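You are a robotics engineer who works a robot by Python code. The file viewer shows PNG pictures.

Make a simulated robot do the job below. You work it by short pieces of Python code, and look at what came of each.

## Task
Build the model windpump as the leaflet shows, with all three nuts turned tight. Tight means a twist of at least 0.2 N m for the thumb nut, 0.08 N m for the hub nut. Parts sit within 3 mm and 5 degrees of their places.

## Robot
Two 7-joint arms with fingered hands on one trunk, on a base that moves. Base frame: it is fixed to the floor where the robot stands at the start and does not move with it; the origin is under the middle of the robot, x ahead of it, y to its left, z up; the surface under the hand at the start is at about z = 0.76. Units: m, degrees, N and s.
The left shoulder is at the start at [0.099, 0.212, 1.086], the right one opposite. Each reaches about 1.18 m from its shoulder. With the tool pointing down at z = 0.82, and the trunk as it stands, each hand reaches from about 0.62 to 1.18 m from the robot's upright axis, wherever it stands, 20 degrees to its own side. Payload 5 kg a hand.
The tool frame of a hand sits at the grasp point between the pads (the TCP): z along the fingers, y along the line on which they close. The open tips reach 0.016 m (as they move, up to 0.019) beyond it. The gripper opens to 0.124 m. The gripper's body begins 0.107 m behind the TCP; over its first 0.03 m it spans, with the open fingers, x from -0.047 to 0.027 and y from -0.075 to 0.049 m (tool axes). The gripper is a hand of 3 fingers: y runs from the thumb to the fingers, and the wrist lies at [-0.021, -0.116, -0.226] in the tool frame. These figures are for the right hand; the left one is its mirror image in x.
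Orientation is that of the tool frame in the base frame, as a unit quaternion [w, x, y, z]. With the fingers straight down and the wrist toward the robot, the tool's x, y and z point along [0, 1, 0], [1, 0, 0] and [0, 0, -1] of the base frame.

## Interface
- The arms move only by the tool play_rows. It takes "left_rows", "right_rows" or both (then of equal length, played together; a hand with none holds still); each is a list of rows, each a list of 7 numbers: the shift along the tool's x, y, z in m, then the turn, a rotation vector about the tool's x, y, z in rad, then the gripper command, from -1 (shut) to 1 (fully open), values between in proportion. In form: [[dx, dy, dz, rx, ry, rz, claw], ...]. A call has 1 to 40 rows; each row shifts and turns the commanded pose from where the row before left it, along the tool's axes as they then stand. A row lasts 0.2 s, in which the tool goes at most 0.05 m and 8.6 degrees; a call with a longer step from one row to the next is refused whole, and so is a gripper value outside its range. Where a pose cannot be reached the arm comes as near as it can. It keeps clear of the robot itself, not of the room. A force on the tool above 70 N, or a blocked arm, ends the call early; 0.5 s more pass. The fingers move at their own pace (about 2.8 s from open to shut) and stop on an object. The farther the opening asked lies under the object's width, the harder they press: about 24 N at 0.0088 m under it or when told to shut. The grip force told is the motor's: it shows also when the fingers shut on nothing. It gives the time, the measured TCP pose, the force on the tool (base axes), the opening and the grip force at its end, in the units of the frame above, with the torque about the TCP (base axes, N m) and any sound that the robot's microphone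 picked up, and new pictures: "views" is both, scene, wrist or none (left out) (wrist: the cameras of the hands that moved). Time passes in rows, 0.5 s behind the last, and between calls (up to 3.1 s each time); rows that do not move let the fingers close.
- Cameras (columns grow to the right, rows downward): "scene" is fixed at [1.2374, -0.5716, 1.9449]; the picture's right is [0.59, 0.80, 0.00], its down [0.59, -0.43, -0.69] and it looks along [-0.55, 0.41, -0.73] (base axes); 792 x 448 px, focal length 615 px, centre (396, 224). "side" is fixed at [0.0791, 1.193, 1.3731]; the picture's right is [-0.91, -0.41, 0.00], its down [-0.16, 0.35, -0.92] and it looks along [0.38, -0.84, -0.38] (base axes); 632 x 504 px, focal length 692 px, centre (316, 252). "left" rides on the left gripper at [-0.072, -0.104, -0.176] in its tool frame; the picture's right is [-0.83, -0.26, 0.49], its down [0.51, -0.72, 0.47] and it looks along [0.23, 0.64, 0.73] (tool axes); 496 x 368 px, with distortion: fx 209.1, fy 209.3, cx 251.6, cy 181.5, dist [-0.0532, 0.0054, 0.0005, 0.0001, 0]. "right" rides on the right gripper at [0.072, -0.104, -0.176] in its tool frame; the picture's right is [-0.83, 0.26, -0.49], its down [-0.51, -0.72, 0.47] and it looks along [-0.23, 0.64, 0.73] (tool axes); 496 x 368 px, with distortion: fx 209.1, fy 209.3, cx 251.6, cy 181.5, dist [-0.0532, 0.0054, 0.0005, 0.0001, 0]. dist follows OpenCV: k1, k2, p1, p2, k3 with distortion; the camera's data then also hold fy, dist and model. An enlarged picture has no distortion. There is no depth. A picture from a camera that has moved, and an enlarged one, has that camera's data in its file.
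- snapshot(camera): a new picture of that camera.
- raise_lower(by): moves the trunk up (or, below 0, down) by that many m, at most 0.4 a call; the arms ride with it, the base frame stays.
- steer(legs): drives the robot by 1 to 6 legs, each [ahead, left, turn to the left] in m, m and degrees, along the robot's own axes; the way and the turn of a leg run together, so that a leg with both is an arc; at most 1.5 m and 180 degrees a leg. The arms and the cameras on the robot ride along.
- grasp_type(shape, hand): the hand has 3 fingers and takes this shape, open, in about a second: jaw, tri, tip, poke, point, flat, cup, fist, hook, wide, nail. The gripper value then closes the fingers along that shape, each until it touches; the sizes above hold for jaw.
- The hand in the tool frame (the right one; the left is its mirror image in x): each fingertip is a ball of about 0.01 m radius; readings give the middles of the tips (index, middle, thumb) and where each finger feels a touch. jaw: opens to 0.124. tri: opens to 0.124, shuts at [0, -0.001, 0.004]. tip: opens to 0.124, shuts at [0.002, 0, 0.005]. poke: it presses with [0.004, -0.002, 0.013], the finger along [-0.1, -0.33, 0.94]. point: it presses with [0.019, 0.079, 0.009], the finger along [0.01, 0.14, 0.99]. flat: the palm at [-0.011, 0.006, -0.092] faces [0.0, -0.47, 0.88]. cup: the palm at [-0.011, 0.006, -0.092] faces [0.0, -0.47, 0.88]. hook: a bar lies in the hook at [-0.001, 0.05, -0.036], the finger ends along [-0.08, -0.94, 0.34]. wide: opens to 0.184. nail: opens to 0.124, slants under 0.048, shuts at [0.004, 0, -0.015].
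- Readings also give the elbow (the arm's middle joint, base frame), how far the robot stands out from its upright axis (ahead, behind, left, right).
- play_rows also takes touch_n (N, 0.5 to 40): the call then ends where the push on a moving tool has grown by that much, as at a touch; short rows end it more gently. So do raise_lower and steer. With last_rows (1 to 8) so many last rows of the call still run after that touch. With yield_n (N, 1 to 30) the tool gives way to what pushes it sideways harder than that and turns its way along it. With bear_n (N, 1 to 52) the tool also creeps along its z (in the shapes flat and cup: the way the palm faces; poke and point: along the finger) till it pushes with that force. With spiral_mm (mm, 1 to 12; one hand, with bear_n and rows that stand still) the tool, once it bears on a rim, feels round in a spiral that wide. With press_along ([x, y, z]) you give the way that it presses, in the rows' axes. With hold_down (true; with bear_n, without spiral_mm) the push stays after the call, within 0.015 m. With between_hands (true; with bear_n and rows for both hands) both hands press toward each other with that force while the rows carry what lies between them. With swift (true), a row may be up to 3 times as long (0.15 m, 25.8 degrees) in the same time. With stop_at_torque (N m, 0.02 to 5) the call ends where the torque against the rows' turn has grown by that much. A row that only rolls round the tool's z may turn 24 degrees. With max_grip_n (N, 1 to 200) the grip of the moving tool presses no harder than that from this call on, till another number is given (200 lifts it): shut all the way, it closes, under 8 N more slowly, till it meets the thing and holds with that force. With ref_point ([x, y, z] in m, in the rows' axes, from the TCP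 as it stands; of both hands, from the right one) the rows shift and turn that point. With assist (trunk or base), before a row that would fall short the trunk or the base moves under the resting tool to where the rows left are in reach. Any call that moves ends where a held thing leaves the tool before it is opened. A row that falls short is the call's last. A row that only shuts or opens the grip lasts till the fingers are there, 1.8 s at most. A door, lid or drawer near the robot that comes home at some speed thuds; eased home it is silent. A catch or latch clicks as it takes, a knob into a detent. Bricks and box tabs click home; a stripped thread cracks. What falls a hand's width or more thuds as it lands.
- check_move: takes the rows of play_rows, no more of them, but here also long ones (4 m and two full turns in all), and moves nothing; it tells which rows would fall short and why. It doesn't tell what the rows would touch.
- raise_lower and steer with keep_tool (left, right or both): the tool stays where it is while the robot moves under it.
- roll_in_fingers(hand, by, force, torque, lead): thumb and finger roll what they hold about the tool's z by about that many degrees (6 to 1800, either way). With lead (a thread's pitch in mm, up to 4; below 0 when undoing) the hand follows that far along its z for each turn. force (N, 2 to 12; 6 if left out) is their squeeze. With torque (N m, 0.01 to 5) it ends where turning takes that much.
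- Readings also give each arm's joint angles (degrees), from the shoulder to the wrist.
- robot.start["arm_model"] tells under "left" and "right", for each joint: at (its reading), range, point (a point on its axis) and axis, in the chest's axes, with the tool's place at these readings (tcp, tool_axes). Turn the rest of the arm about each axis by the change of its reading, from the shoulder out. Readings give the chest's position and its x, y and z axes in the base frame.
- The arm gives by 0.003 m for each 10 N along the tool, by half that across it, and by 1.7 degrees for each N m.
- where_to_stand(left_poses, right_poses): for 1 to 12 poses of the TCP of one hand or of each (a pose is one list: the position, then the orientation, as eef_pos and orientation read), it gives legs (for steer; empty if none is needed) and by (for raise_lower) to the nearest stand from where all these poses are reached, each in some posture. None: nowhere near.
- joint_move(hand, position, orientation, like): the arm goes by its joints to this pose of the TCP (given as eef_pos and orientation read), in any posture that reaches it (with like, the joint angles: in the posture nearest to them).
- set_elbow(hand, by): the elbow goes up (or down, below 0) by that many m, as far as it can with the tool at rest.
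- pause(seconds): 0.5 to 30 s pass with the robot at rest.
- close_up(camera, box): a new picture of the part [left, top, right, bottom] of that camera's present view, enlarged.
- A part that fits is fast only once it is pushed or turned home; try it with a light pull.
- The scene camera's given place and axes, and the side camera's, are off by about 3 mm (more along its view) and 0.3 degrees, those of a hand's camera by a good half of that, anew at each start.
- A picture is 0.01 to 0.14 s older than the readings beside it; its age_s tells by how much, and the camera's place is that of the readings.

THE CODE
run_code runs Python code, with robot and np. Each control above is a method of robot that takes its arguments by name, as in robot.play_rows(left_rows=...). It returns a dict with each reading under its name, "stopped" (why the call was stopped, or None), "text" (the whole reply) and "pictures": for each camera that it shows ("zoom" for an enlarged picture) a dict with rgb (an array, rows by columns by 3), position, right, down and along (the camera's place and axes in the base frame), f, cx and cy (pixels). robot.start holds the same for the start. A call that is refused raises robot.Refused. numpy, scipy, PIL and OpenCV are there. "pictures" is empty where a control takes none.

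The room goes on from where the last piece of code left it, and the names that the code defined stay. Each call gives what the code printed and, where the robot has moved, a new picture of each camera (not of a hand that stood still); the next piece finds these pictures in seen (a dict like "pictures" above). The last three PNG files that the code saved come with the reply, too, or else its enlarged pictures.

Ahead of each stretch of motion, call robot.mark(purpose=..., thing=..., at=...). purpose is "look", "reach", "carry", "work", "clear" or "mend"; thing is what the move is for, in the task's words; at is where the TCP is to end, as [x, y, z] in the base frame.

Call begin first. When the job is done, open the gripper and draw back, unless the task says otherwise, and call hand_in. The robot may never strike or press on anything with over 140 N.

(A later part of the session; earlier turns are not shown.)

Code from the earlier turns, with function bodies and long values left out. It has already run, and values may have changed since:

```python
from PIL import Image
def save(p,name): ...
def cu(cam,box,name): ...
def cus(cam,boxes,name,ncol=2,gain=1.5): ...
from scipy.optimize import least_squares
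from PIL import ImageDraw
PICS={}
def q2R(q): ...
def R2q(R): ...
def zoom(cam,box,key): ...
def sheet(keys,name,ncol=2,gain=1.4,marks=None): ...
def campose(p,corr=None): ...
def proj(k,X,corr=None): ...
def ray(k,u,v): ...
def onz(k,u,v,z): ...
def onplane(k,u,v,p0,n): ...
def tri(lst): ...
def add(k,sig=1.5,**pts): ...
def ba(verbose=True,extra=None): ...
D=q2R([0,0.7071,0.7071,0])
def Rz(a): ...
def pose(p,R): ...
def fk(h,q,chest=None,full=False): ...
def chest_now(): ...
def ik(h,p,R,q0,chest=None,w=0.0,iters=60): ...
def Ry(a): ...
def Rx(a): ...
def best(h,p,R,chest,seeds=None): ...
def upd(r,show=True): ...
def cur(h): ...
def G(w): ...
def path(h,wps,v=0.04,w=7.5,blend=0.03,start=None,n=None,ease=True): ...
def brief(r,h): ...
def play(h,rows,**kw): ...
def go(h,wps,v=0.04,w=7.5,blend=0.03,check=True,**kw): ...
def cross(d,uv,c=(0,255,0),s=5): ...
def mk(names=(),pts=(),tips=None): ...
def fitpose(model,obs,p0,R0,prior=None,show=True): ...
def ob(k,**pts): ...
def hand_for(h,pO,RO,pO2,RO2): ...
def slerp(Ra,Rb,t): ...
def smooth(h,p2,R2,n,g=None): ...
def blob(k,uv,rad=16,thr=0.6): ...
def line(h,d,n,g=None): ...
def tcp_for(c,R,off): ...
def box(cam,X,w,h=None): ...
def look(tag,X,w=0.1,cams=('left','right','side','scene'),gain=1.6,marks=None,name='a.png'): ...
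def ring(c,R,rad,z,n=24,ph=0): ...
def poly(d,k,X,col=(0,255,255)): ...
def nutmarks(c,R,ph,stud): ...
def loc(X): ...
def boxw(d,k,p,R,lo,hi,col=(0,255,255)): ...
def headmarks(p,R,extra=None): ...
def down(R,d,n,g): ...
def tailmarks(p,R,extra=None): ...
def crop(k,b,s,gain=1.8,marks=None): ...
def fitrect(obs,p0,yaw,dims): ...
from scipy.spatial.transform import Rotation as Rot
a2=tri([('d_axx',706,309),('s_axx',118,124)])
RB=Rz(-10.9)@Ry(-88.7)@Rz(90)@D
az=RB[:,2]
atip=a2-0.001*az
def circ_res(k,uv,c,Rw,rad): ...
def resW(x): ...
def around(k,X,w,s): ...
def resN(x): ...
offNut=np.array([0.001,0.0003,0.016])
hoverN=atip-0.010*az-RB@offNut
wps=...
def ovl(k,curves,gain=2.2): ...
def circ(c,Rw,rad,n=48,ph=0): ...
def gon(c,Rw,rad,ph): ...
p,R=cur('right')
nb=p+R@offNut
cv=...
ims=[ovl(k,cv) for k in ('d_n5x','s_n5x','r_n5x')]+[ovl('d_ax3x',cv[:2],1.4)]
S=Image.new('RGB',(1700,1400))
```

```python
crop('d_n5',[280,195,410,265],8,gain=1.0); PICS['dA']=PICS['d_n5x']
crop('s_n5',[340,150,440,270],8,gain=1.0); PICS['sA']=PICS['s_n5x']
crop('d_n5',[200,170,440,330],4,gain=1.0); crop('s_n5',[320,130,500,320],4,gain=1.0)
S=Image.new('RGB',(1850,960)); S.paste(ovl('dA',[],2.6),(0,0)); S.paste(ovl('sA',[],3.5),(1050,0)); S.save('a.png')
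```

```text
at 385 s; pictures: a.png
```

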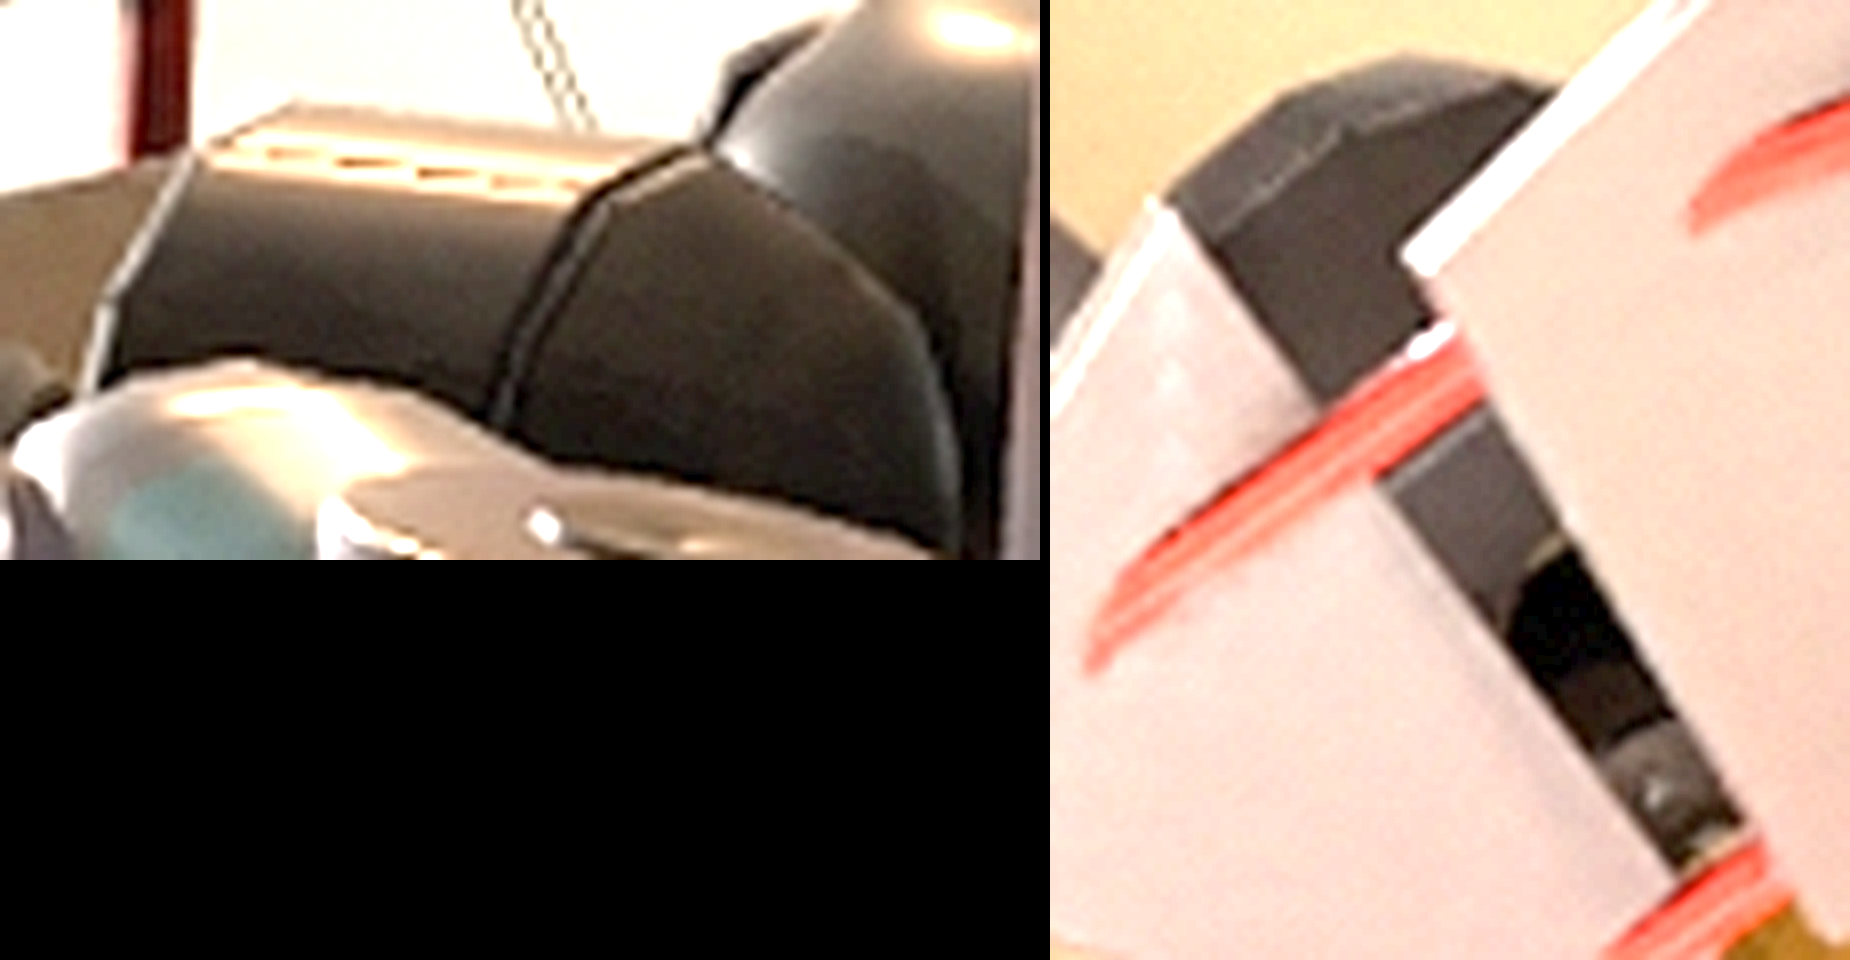

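```python
def projN(k,X):
    o_,Rc=campose(PICS[k]); q=PICS[k]; Y=(np.asarray(X)-o_)@Rc
    return np.c_[q['cx']+q['f']*Y[:,0]/Y[:,2],q['cy']+q['f']*Y[:,1]/Y[:,2]]
def dpoly(U,q):
    A=U; B=np.roll(U,-1,0); t=np.clip(((q-A)*(B-A)).sum(1)/((B-A)**2).sum(1),0,1); Pn=A+t[:,None]*(B-A); dd_=np.linalg.norm(Pn-q,axis=1); i=np.argmin(dd_)
    e=(B-A)[i]/np.linalg.norm((B-A)[i]); w=q-Pn[i]; return np.sign(e[0]*w[1]-e[1]*w[0])*dd_[i]
VO={('dA',0):[(297,102),(198,152),(105,300)],('dA',1):[(690,143),(592,190),(505,345)],('sA',1):[(292,130),(450,80)],
    ('r_n5x',1):[(422,62),(355,115),(327,200),(338,292)],('r_n5x',0):[(268,170),(243,252),(255,340)]}
EO={('sA',1):[(175,235)],('sA',0):[(335,485),(430,415)],('r_n5x',1):[(385,348),(515,62),(648,250),(640,325)],('r_n5x',0):[(298,405)]}
HO={'d_n5x':[(72,330),(150,150),(130,478),(238,260),(100,215),(85,430),(215,410),(205,175)],'r_n5x':[(228,275),(165,305),(143,380),(170,470),(245,528)]}
SC={'dA':34.,'sA':27.,'r_n5x':15.,'d_n5x':17.,'s_n5x':14.}
def model(x):
    Rn=R@Rot.from_rotvec([x[3],x[4],0]).as_matrix(); return p+R@x[:3],Rn
def resF(x):
    c,Rn=model(x); out=[]; sh=lambda k: x[7:9] if k[0]=='r' else 0
    for (k,top),uv in VO.items():
        U=projN(k,circ(c-top*x[6]*Rn[:,2],Rn,0.012,12,np.radians(x[5])))+sh(k)
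        for q in uv: dd_=U-np.array(q); out+=list(dd_[np.argmin((dd_**2).sum(1))]/SC[k])
    for (k,top),uv in EO.items():
        U=projN(k,circ(c-top*x[6]*Rn[:,2],Rn,0.012,12,np.radians(x[5])))+sh(k)
        for q in uv: out.append(dpoly(U,np.array(q))/SC[k])
    U=projN('sA',circ(c,Rn,x[13],36))
    for q in [(450,630),(470,585),(510,548)]: out.append(dpoly(U,np.array(q))/SC['sA'])
    hf=atip+RB@x[9:12]
    for k,uv in HO.items():
        U=projN(k,circ(hf,RB,x[12],36))+sh(k)
        for q in uv: out.append(dpoly(U,np.array(q))/SC[k])
    # hub silhouettes in scene
    for q,t in (((335,660),0.011),((560,490),0.004),((700,672),0.021)):
        ua,ub=projN('s_n5x',[hf,hf+0.02*az]); e=(ub-ua)/np.linalg.norm(ub-ua); w=np.array(q)-ua
        o_,Rc=campose(PICS['s_n5x']); s_=PICS['s_n5x']['f']/((hf+t*az-o_)@Rc[:,2])
        out.append((abs(e[0]*w[1]-e[1]*w[0])-x[12]*s_)/SC['s_n5x'])
    out+=[(x[6]-0.0125)*1000,(x[12]-0.00915)*1000,(x[13]-0.0035)*500]
    return np.array(out)
for ph_ in (5,15,25):
    s=least_squares(resF,[0.002,0.0003,0.017,0,0,ph_,0.0125,-20,-20,0,0,0.012,0.00915,0.0035],x_scale=[1e-3]*3+[0.02,0.02,3,1e-3,10,10]+[1e-3]*5,loss='soft_l1',f_scale=0.3)
    print(np.round(s.x,4),s.cost)
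    if ph_==5 or s.cost<bestF.cost: bestF=s
x=bestF.x; print(np.round(resF(x),2))
c,Rn=model(x); hf=atip+RB@x[9:12]
print('nut face',c,'axis',Rn[:,2],np.degrees(x[3:5]),'hub face',hf,'rel',RB.T@(hf-c),'to tip',RB.T@(atip-c))
```

```text
[  0.0018   0.0025   0.017   -0.0444   0.0111  13.3871   0.0126 -10.5927  -5.5611   0.0013   0.0006   0.0121   0.0093   0.0034] 0.7075420486184023
[  0.0018   0.0025   0.017   -0.0444   0.0111  13.3871   0.0126 -10.5927  -5.5611   0.0013   0.0006   0.0121   0.0093   0.0034] 0.7075420486184394
[  0.0018   0.0025   0.017   -0.0444   0.0111  13.3871   0.0126 -10.5927  -5.5611   0.0013   0.0006   0.0121   0.0093   0.0034] 0.7075420486184935
[ 0.04 -0.03 -0.08 -0.04  0.06  0.07  0.2  -0.09  0.08 -0.    0.06 -0.07  0.05  0.25  0.29  0.02 -0.18  0.06  0.02 -0.2  -0.04 -0.25  0.33  0.08  0.2  -0.07
 -0.06 -0.1   0.13  0.26 -0.14  0.14 -0.01  0.16 -0.33 -0.03 -0.24 -0.13  0.02 -0.01 -0.06  0.08 -0.44  0.    0.02 -0.03  0.13 -0.22  0.35  0.05 -0.36  0.05
  0.11 -0.13 -0.01 -0.29  0.34  0.12  0.18 -0.06]
nut face [0.4863 0.0259 1.0601] axis [ 0.9888 -0.1432 -0.0425] [-2.5459  0.638 ] hub face [0.506  0.02   1.0594] rel [ 0.0002 -0.0021  0.0205] to tip [-0.0011 -0.0027  0.0085]
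at 385 s; pictures: none, as the robot has not moved
```

```python
atip2=atip+RB@np.array([0.0008,0.0005,0])
RBn=Rz(-10.0)@Ry(-89.0)@Rz(90)@D@Rot.from_rotvec([0,0,0]).as_matrix()
axd2=(Rz(-10.9)@Ry(-89.1)@Rz(90)@D)[:,2]
p2,R2=hand_for('right',c,Rn,atip2-0.002*axd2,RBn)
print(RB.T@(p2-p),np.degrees(Rot.from_matrix(R.T@R2).as_rotvec()),R2[:,2],axd2)
r=play('right',smooth('right',p2,R2,4),touch_n=2.0)
look('n6',atip-0.008*az,0.06,cams=('right','side','scene'))
crop('d_n6',[200,170,440,330],4,gain=1.0); crop('s_n6',[320,130,500,320],4,gain=1.0); crop('r_n6',[40,20,400,340],2,gain=1.0)
nb=atip2-0.002*axd2
cv=[(circ(atip2+0.001*az,RB,0.003,24),'cyan'),(circ(hf,RB,0.0093,40),'cyan'),(gon(nb,RBn,0.012,13.4),'lime'),(gon(nb-0.0126*RBn[:,2],RBn,0.012,13.4),'lime'),(circ(nb,RBn,0.0034,24),'yellow')]
ims=[ovl(k,cv) for k in ('d_n6x','s_n6x','r_n6x')]
S=Image.new('RGB',(1700,1400)); S.paste(ims[0],(0,0)); S.paste(ims[1],(970,0)); S.paste(ims[2],(0,760)); S.save('a.png')
```

```text
[ 0.0001 -0.0016  0.0063] [ 1.7544 -1.4544 -0.2326] [ 0.9761 -0.2172 -0.0063] [ 0.9818 -0.1891 -0.0157]
t 386.4 stopped: None | right [0.4763 0.024  1.0623] z-axis [ 0.9763 -0.2165 -0.0028] y-axis [ 0.2165  0.9763 -0.0003] 
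 F [-0.3, 0.0, 0.4] T [-0.01, 0.0, 0.01] open 0.0215 grip 11.0 q [39.0, 12.9, -33.9, 124.2, -8.9, -43.4, -64.1] elbow [-0.0336, -0.3024, 0.835] 
 tips [[0.0016, 0.0193, 0.0053], [-0.0136, -0.0029, -0.0697], [0.0009, -0.0186, 0.0027]]
  > right_touch: [[0.0016, 0.0112, 0.0041], -, [-0.0001, -0.0115, 0.0039]]
  > right joints allow a turn about the tool's z of: [310.0, -100.0]
at 386 s; pictures: scene, right, side, a.png
```

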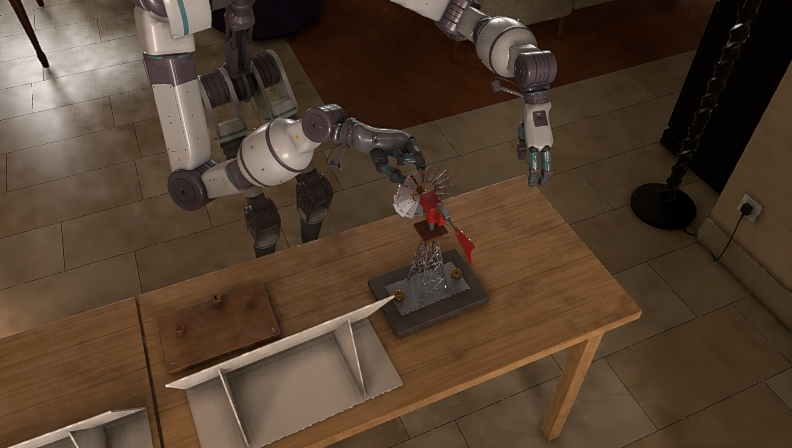

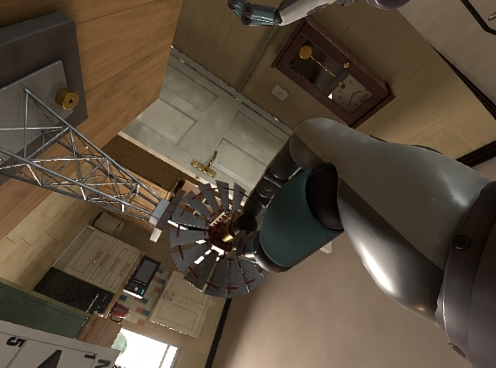

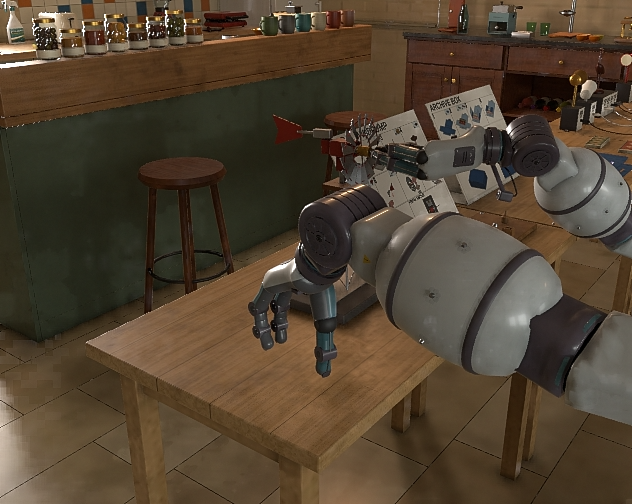

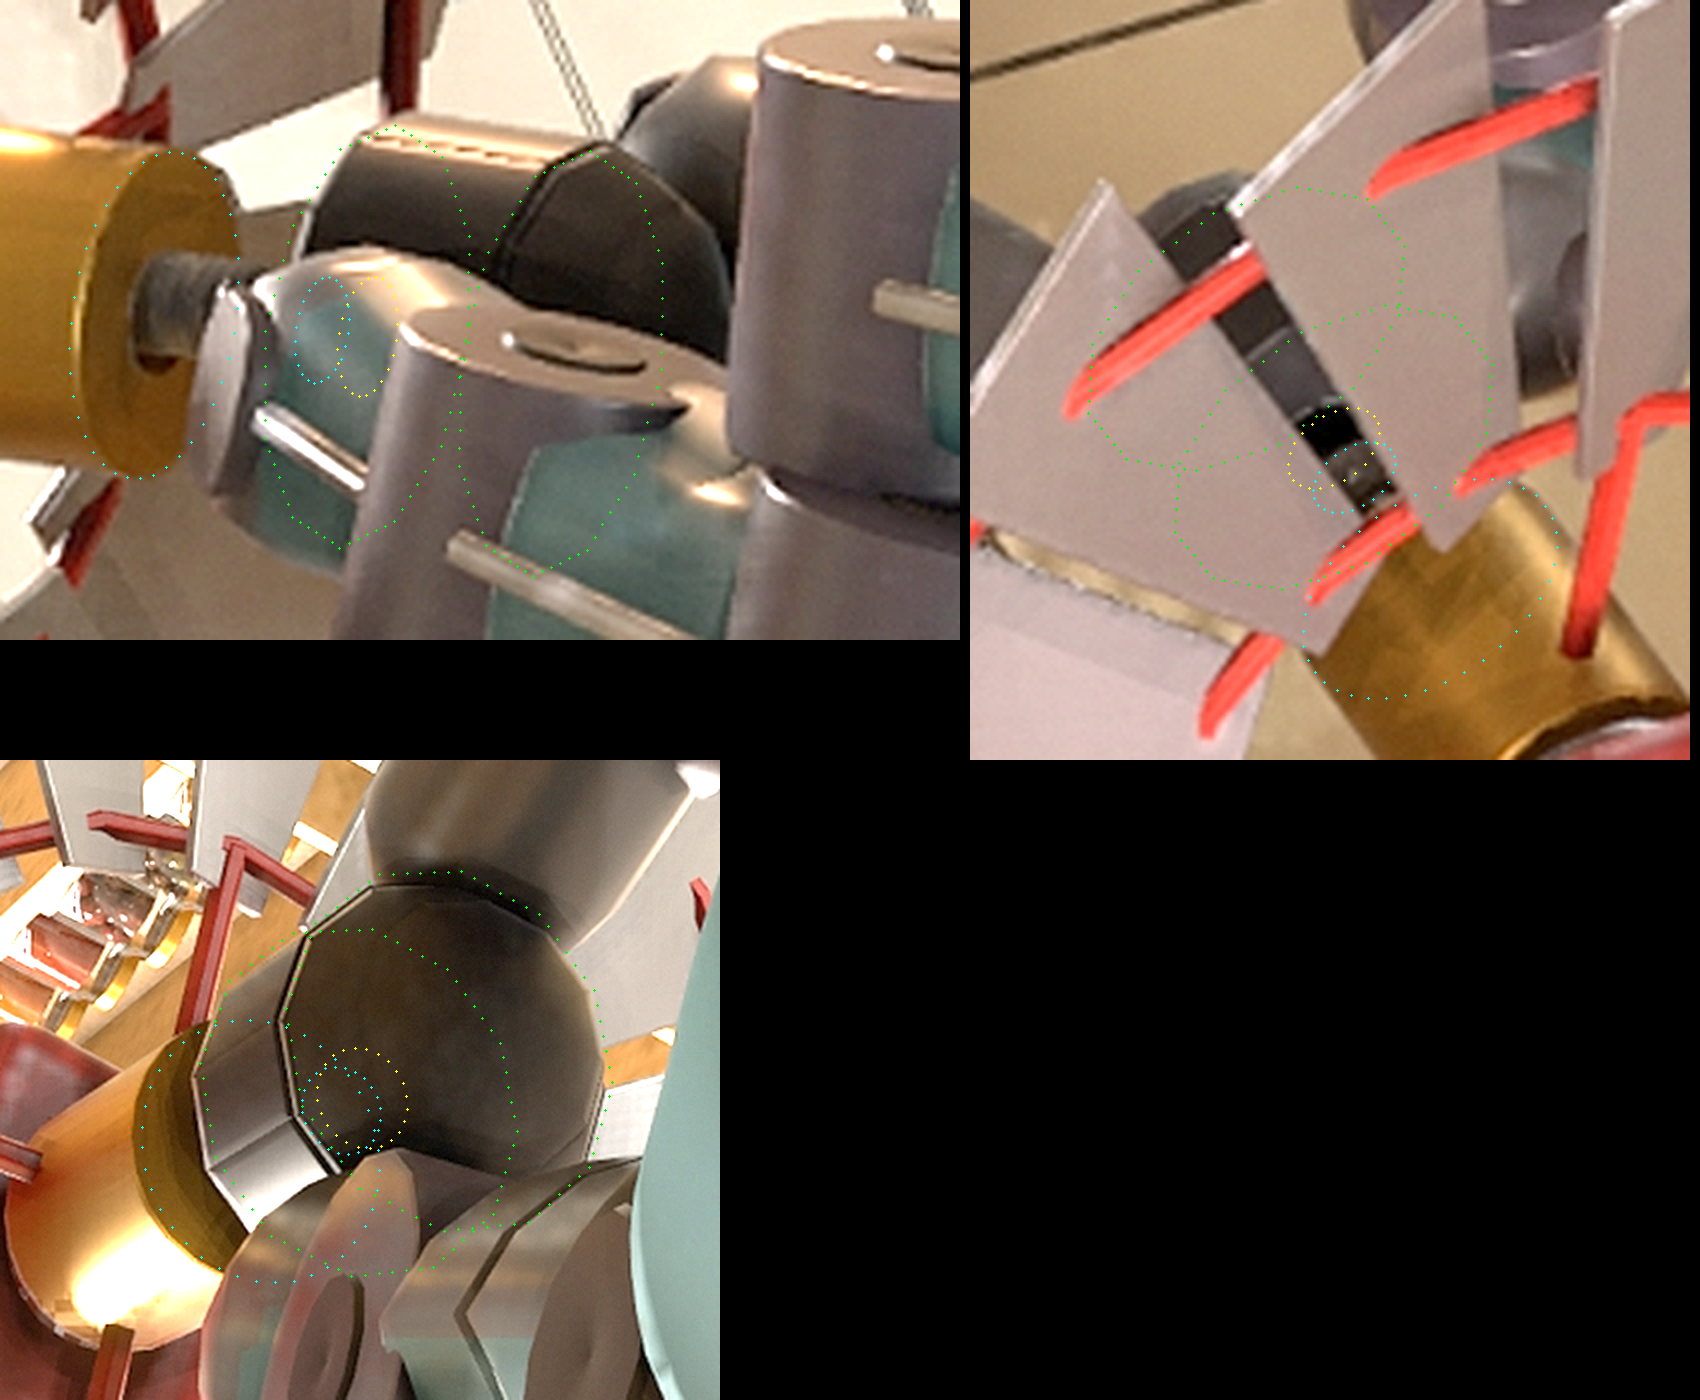

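```python
p,R=cur('right'); dz_=R.T@axd2; pn0=p.copy()
rows=[list(np.array([0.0004,0.0004,0])+0.0004*dz_)+[0,0,0,-1]]+[list(0.0007*dz_)+[0,0,0,-1]]*16
r=play('right',rows,touch_n=2.0)
p,R=cur('right'); print('went',(p-pn0)@axd2)
def nutview(tag):
    look(tag,atip-0.008*az,0.06,cams=('right','side','scene'))
    crop('d_'+tag,[150,170,390,330],4,gain=1.0); crop('s_'+tag,[340,150,520,340],4,gain=1.0)
    ims=[ovl(k,[]) for k in ('d_'+tag+'x','s_'+tag+'x','r_'+tag,'d_'+tag)]
    S=Image.new('RGB',(1700,1270)); S.paste(ims[0],(0,0)); S.paste(ims[1],(970,0)); S.paste(ims[2],(0,760)); S.paste(ims[3],(970,765)); S.save('a.png')
nutview('n7')
```

```text
t 390.5 stopped: stopped in row 17 (right hand): the force on the tool changed by as much as was asked; the commanded pose now lies on the row's line, as far along as the tool got | right [0.4846 0.0221 1.0628] z-axis [ 0.9763 -0.2166 -0.0014] y-axis [ 0.2166  0.9763 -0.0002] 
 F [-0.6, -0.2, -0.6] T [-0.01, 0.0, 0.01] open 0.0212 grip 12.1 q [39.8, 13.0, -33.8, 123.1, -8.3, -42.8, -64.0] elbow [-0.0248, -0.2979, 0.8389] 
 tips [[0.0016, 0.0193, 0.0053], [-0.0136, -0.0029, -0.0697], [0.0005, -0.019, 0.0034]]
  > right_touch: [[0.0016, 0.0123, 0.0042], -, [0.0007, -0.0117, 0.0042]]
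  > right joints allow a turn about the tool's z of: [310.0, -100.0]
  > stopped in row 17 (right hand): the force on the tool changed by as much as was asked; the commanded pose now lies on the row's line, as far along as the tool got
went 0.008500635197739009
at 391 s; pictures: scene, right, side, a.png
```

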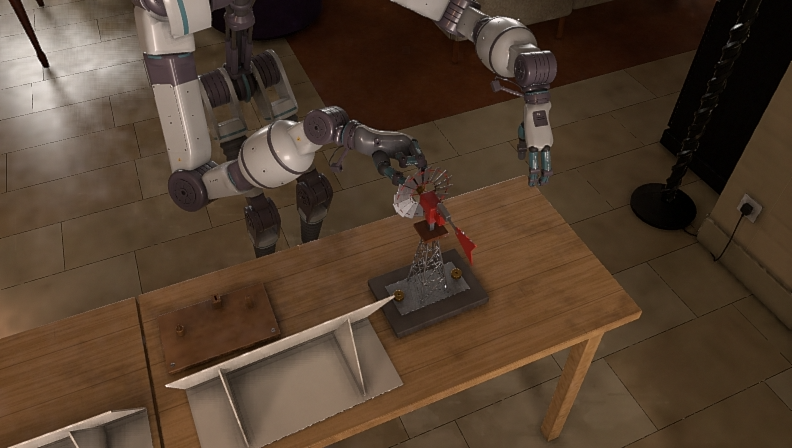

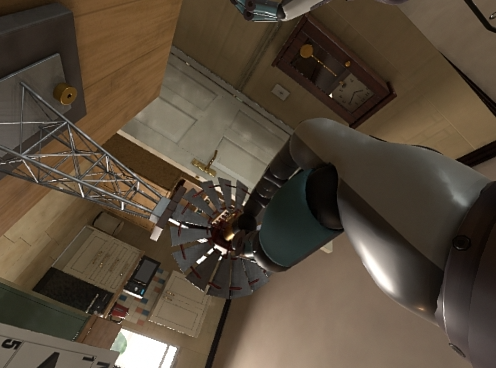

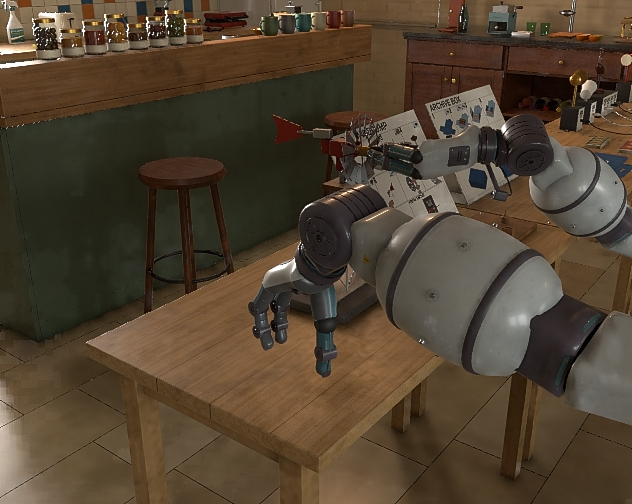

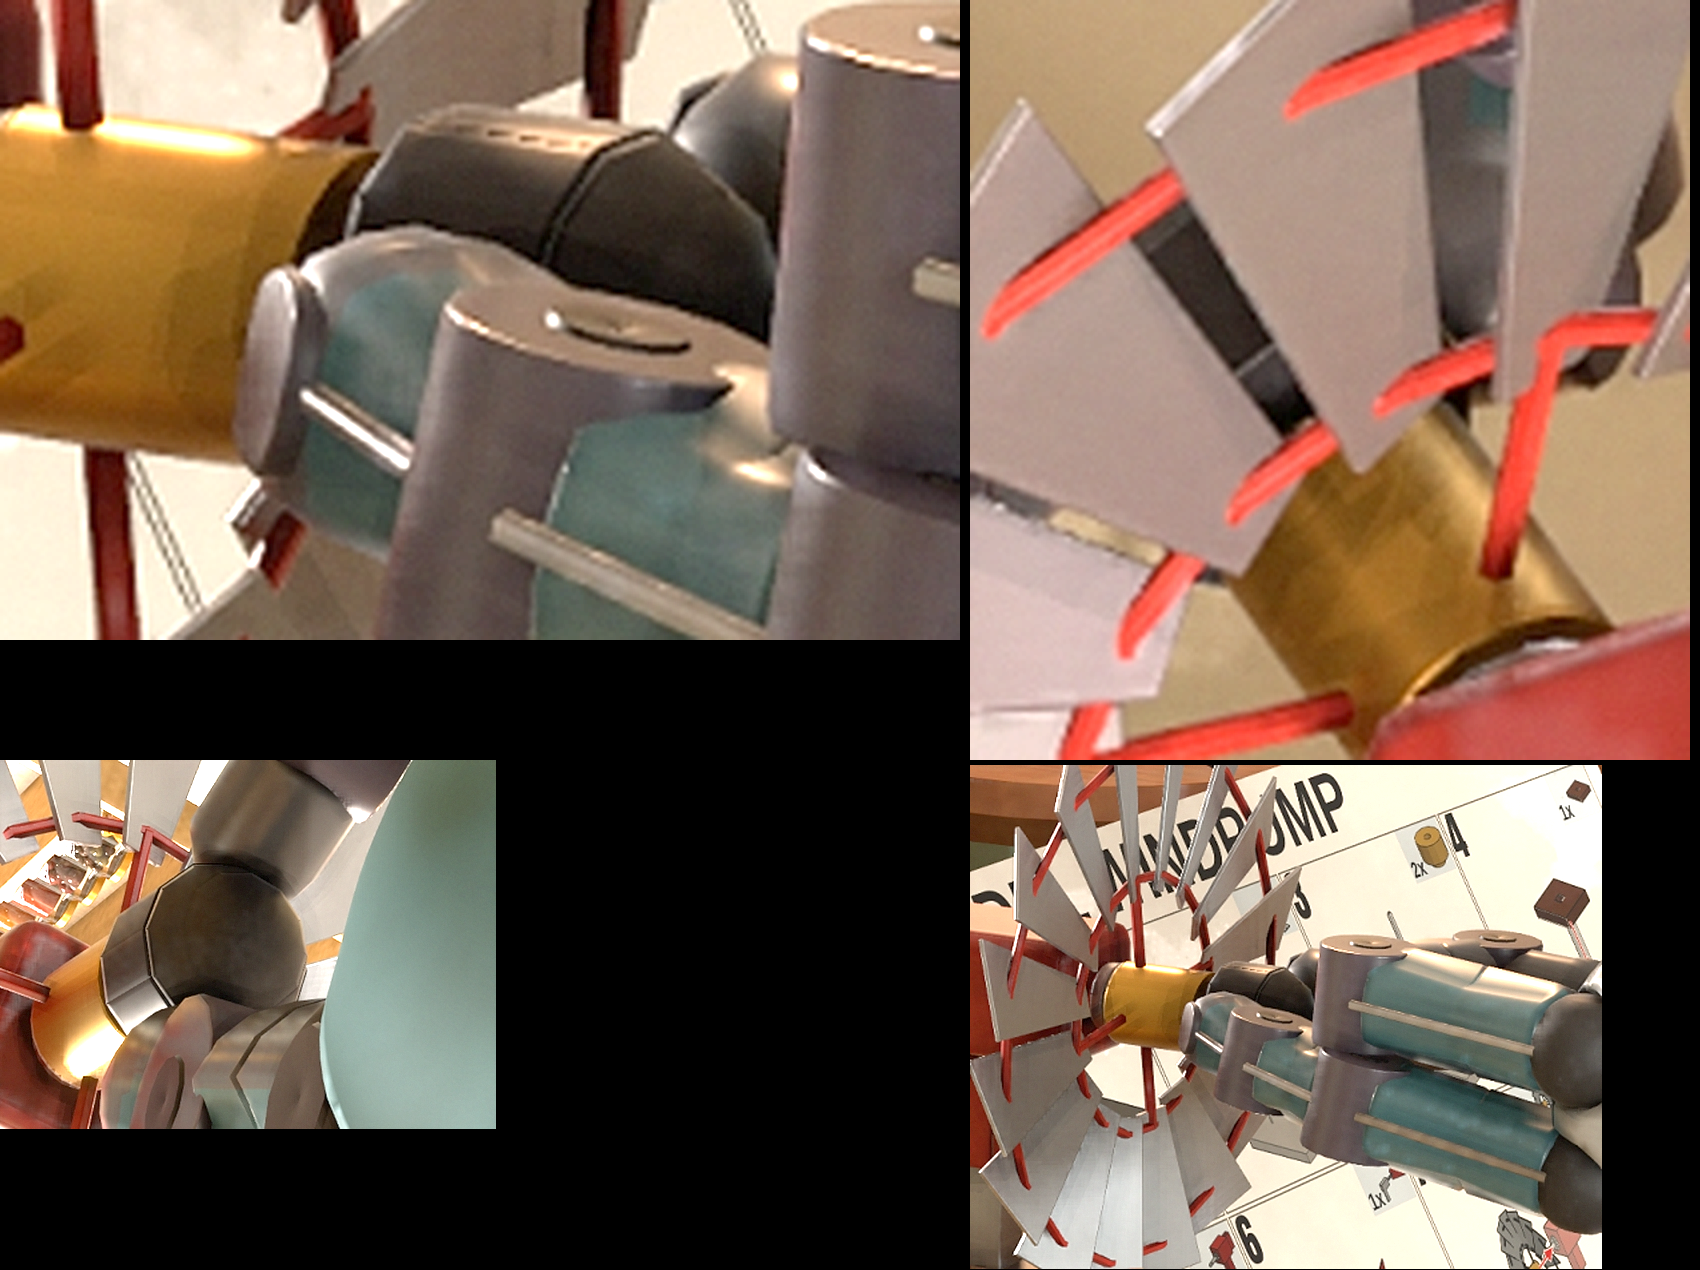

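```python
p,R=cur('right'); dz_=R.T@axd2; pn1=p.copy()
robot.mark(purpose='work',thing='hub nut',at=[float(x) for x in p+0.005*axd2])
rows=[[0,0,0,0,0,0,-1]]*3+[[0,0,0]+list(np.radians(a_)*dz_)+[-1] for a_ in (2,4,6,6,6,6,6,6,6,6,4,2)]+[[0,0,0,0,0,0,-1]]*2
print(robot.check_move(right_rows=rows)['text'])
r=play('right',rows,bear_n=2.0,ref_point=[0.0012,0.0005,0.005],stop_at_torque=0.1)
p,R=cur('right'); print('went',(p-pn1)@axd2)
nutview('n8')
```

```text
every row is in reach
right fingertips at the last pose, as now bent (base frame): [[0.493, 0.032, 1.077], [0.414, 0.024, 1.068], [0.486, 0.013, 1.045]]
t 394.3 stopped: None | right [0.4857 0.0199 1.0624] z-axis [ 0.9761 -0.2154 -0.029 ] y-axis [0.1323 0.4831 0.8655] 
 F [-1.0, 0.1, -0.6] T [-0.01, 0.02, -0.01] open 0.023 grip 5.5 q [22.3, -15.1, -15.5, 112.6, -8.7, 4.9, -43.3] elbow [-0.1632, -0.0805, 0.8235] 
 tips [[0.0016, 0.0193, 0.0053], [-0.0133, -0.002, -0.0716], [-0.0001, -0.0202, 0.0035]]
  > right_touch: [[0.0027, 0.0111, 0.0034], -, [0.0012, -0.0109, 0.0034]]
  > right joints allow a turn about the tool's z of: [250.0, -160.0]
went 0.0015022629073600067
at 394 s; pictures: scene, right, side, a.png
```

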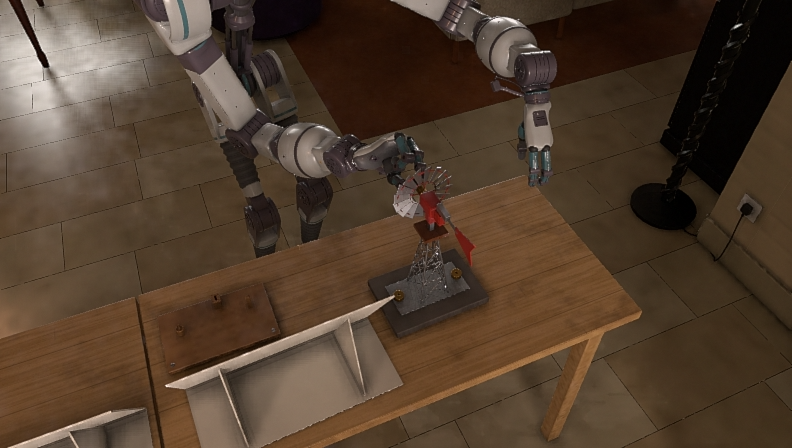

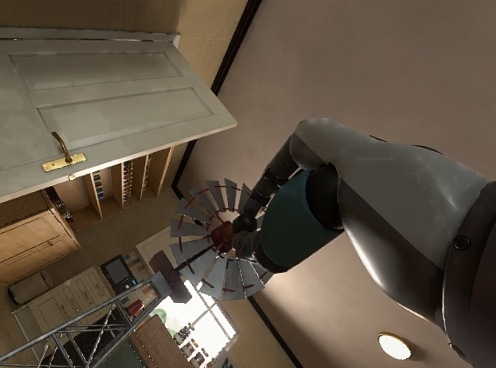

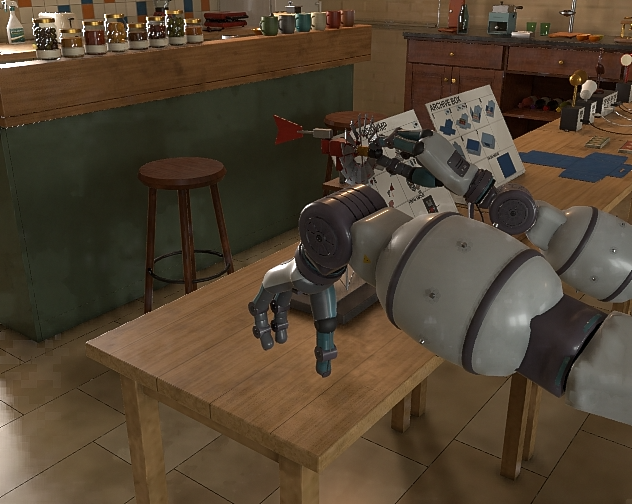

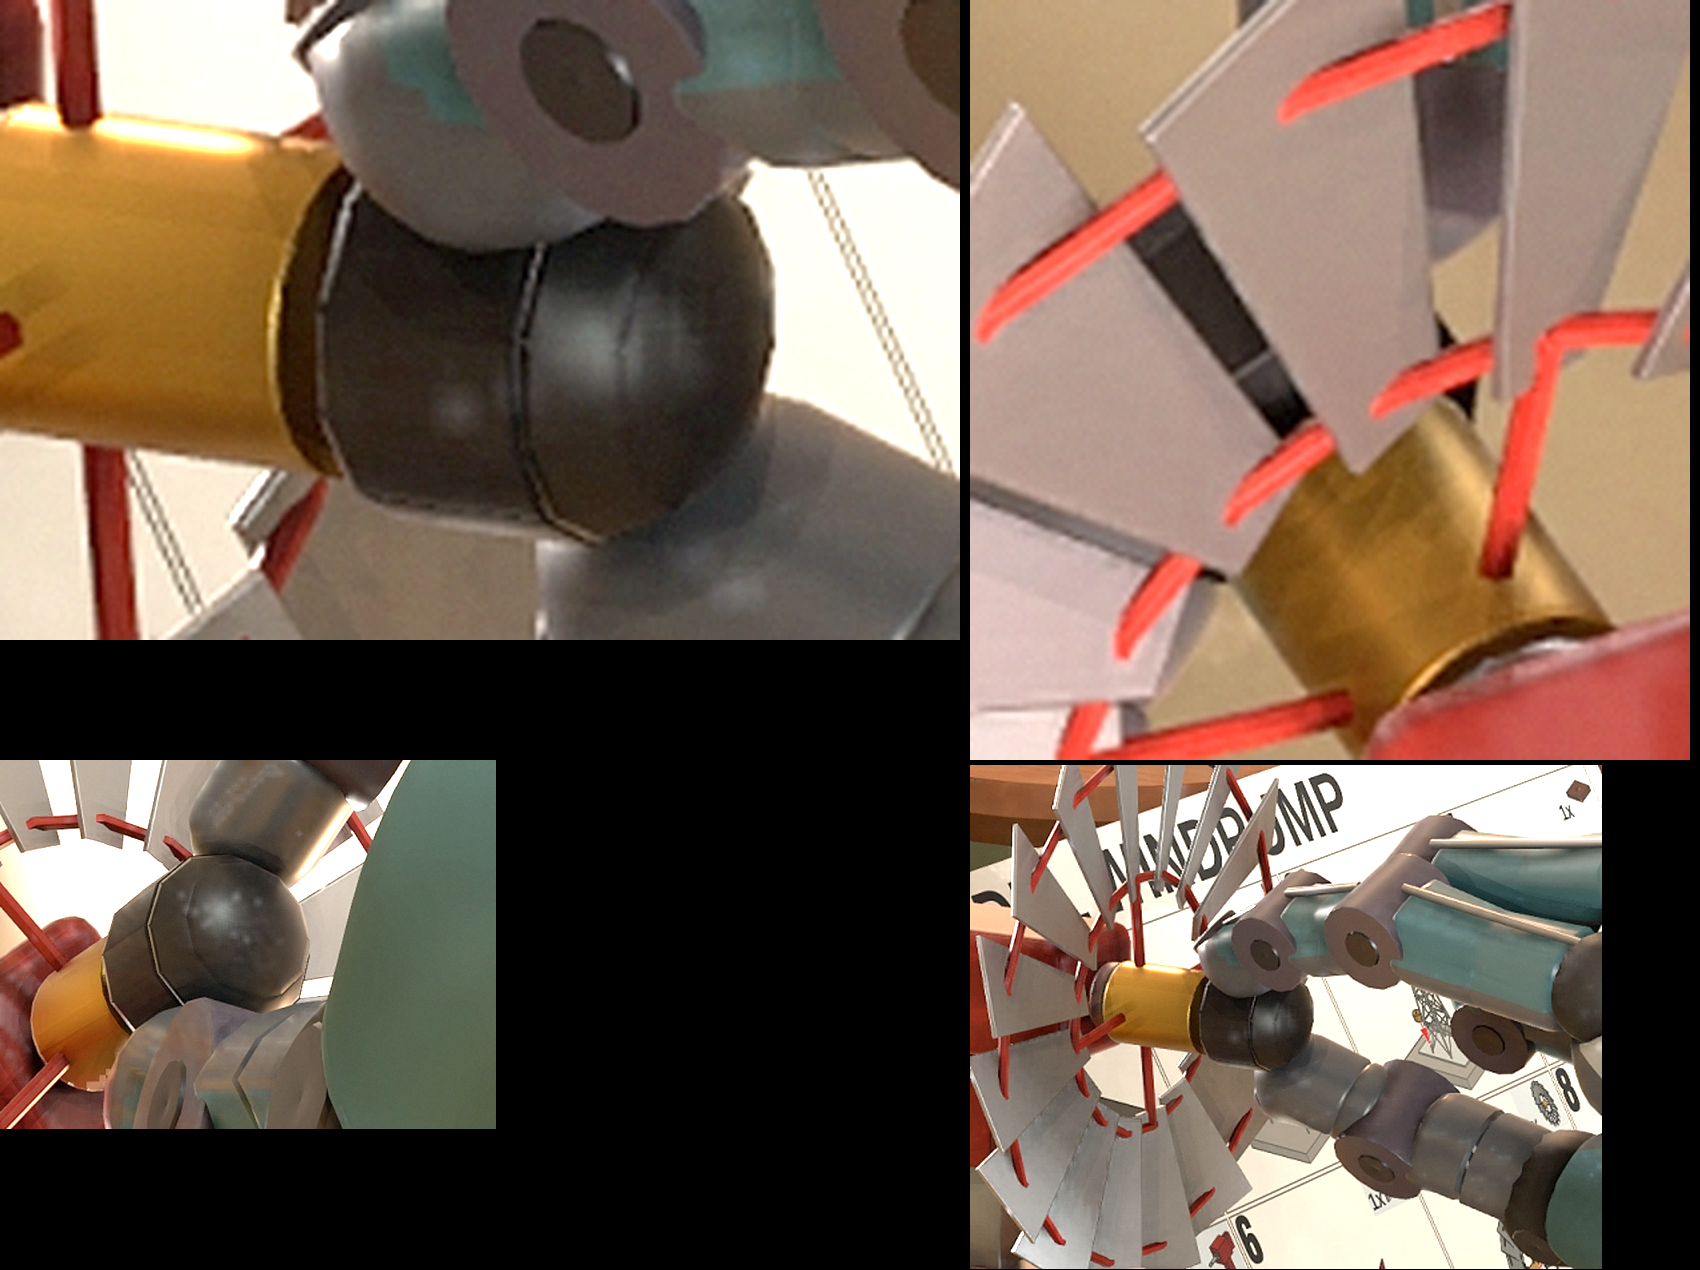

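```python
p,R=cur('right'); dz_=R.T@axd2; pn2=p.copy()
r=play('right',[list(-0.0004*dz_)+[0,0,0,-1]]*8,touch_n=2.5)
p,R=cur('right'); print('went',(p-pn2)@axd2)
nutview('n9')
```

```text
t 396.5 stopped: stopped in row 8 (right hand): the force on the tool changed by as much as was asked; the commanded pose now lies on the row's line, as far along as the tool got | right [0.484  0.0221 1.0612] z-axis [ 0.9761 -0.2154 -0.029 ] y-axis [0.1323 0.4831 0.8655] 
 F [0.4, 0.2, -1.2] T [-0.01, -0.03, 0.0] open 0.0221 grip 7.5 q [22.4, -14.3, -16.2, 112.8, 2.1, 4.8, -53.6] elbow [-0.1621, -0.0832, 0.8198] 
 tips [[0.0016, 0.0193, 0.0053], [-0.0133, -0.002, -0.0716], [-0.0001, -0.0202, 0.0035]]
  > right_touch: [[0.0018, 0.0118, 0.0027], -, [0.0008, -0.011, 0.0034]]
  > right joints allow a turn about the tool's z of: [250.0, -160.0]
  > stopped in row 8 (right hand): the force on the tool changed by as much as was asked; the commanded pose now lies on the row's line, as far along as the tool got
went -0.0020662337421932507
at 397 s; pictures: scene, side, a.png
```

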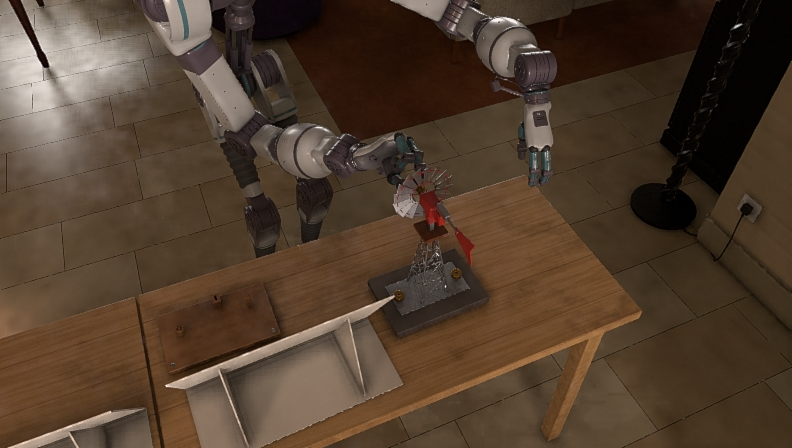

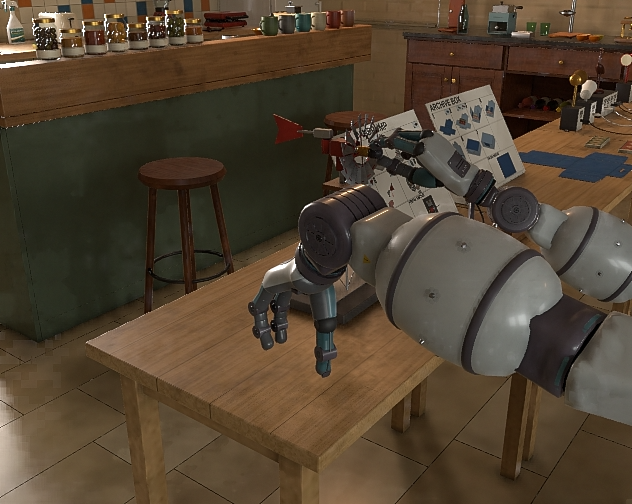

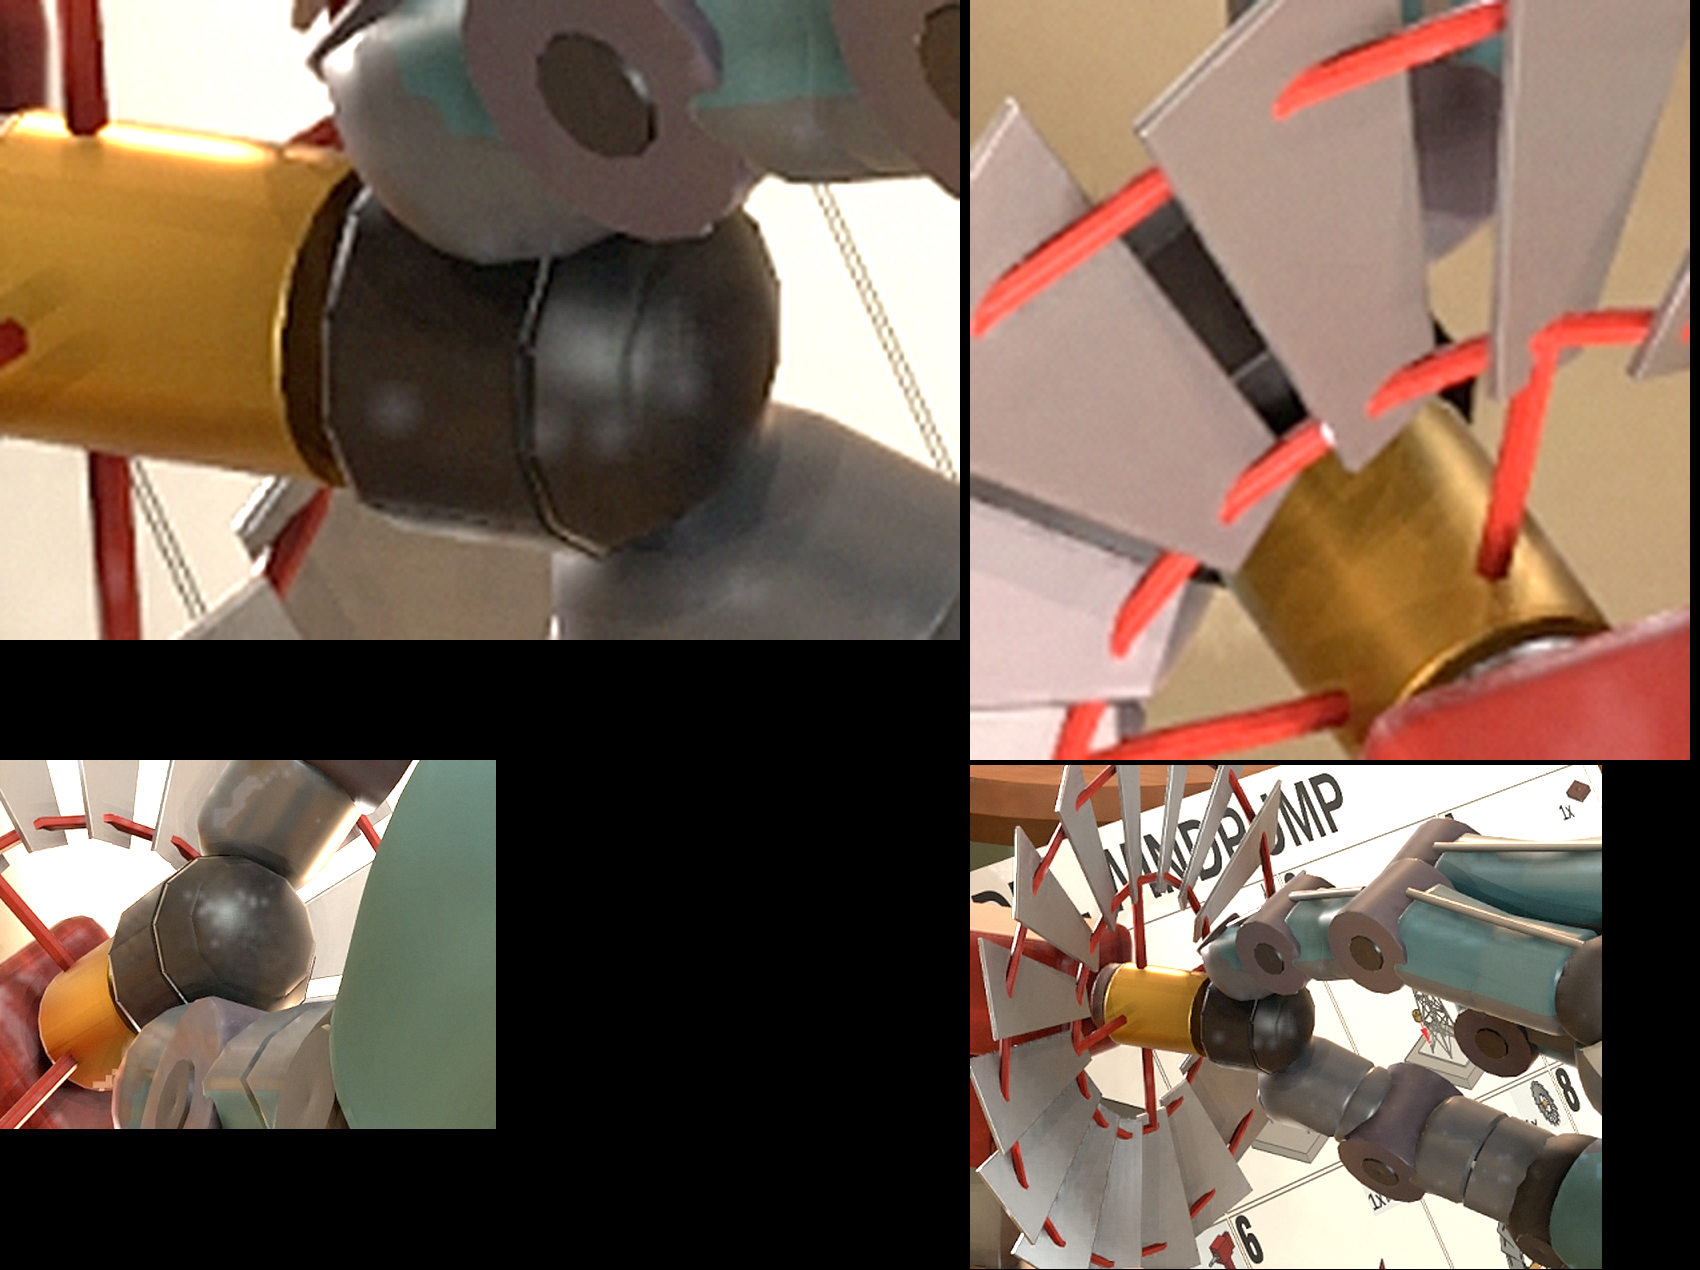

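```python
p,R=cur('right'); dz_=R.T@axd2
g4=G(0.029)
rows=[[0,0,0,0,0,0,g4]]+[list(s_*dz_)+[0,0,0,g4] for s_ in (0.0015,0.0025,0.0015)]
r=play('right',rows,max_grip_n=12)
p3,_=cur('right')
r=robot.roll_in_fingers(hand='right',by=900,force=6,torque=0.07,lead=1.0); upd(r)
print(r['text'][:900])
p,R=cur('right'); print('went',(p-p3)@axd2)
nutview('n10')
```

```text
t 398.6 stopped: None | right [0.49   0.0218 1.0626] z-axis [ 0.9766 -0.2132 -0.0273] y-axis [0.1302 0.4856 0.8644] 
 F [-0.4, 0.0, 0.7] T [-0.03, 0.01, 0.0] open 0.0288 grip 0.1 q [23.0, -14.3, -15.9, 112.3, 2.1, 4.8, -53.4] elbow [-0.1562, -0.0853, 0.8199] 
 tips [[0.0017, 0.0239, 0.0043], [-0.0122, -0.0035, -0.0635], [0.0, -0.024, 0.003]]
  > right joints allow a turn about the tool's z of: [250.0, -160.0]
t: 451.1
left_eef_pos: [0.4596, 0.4229, 0.8702]
left_orientation: [0.0, 0.845, 0.535, 0.001]
left_force: [-0.8, 0.1, -0.5]
left_mean force: [0.03, 0.0, 0.17]
left_torque: [-0.01, -0.01, 0.01]
left_opening: 0.0847
left_grasp_force: 0.0
left_shape: jaw
left_fingertips: [[-0.0096, 0.0519, 0.0045], [0.0154, 0.0518, 0.0053], [-0.0002, -0.0529, 0.0042]]
left_joint angles: [42.8, 55.1, -16.8, 100.0, 63.1, -64.3, -7.8]
left_elbow: [-0.0611, 0.5958, 1.0315]
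right_eef_pos: [0.4916, 0.0185, 1.0602]
right_orientation: [0.574, 0.526, 0.491, 0.391]
right_force: [0.0, 0.2, 0.1]
right_mean force: [-0.51, -0.9, 0.01]
right_torque: [0.01, 0.02, 0.01]
right_opening: 0.0298
right_grasp_force: 0.1
right_shape: tip
right_fingertips: [[0.0017, 0.0239, 0.0043], [-0.0131, -0.005, -0.0567], [0.0005, -0.0246, 0.0031]]
right_joint angles: [22.5, -19.6, -15.1, 107.0, 19.1, 19.1, -57.0]
right_elbow: [-0.1615, -0.0422, 0.8332]
trunk travel left (down, up): [-0.474, 0.09]
robot x, y, heading: [-0.2503, 0.0025, -0.2]
stands out: [0.801, 0.26, 0.69, 0.296]
chest position: [-0.209, -0.0005, 1.2912]
chest axes: [[0.9198, -0.0012, -0.3924], [0.0013, 1.0, 0.0], [0.3924, -0.0005, 0.9198]]
fingers rolled: 777.0
strokes: 18
stopped: the twist at the wrist rose to the torque asked for
t: 451.1
left_eef_pos: [0.4596, 0.4229, 0.8702]
left_orientation: [0.0, 0.845, 0.535, 0.001]
left_force: [-0.8, 0.1, -0.5]
left_mean force: [0.03, 0.0, 0.17]
left_torque: [-0.01, -0.01, 0.01]
left_opening: 0.0847
left_grasp_force: 0.0
left_shape: jaw
left_fingertips: [[-0.0096, 0.0519, 0.0045], [0.0154, 0.0518, 0.0053], [-0.0002, -0.0529, 0.0042]]
left_joint angles: [42.8, 55.1, -16.8, 100.0, 63.1, -64.3, -7.8]
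left_elbow: [-0.0611, 0.5958, 1.0315]
right_eef_pos: [0.4916, 0.0185, 1.0602]
right_orientation: [0.574, 0.526, 0.491, 0.391]
right_force: [0.0, 0.2, 0.1]
right_mean force: [-0.51, -0.9, 0.01]
right_torque: [0.01, 0.02, 0.01]
right_opening: 0.0298
right_grasp_force: 0.1
right_shape: tip
right_fingertips: [[0.0017, 0.0239, 0.0043], [-0.0131, -0.005, -0.0567], [0.0005, -0.0246, 0.0031]]
right_joint angles: [22.5, -19.6, -15.1, 107.0, 19.1, 19.1, -57.0]
right_elbow: [-0.1615, -0.0422
went 0.0022325756536568644
at 451 s; pictures: scene, right, side, a.png
```

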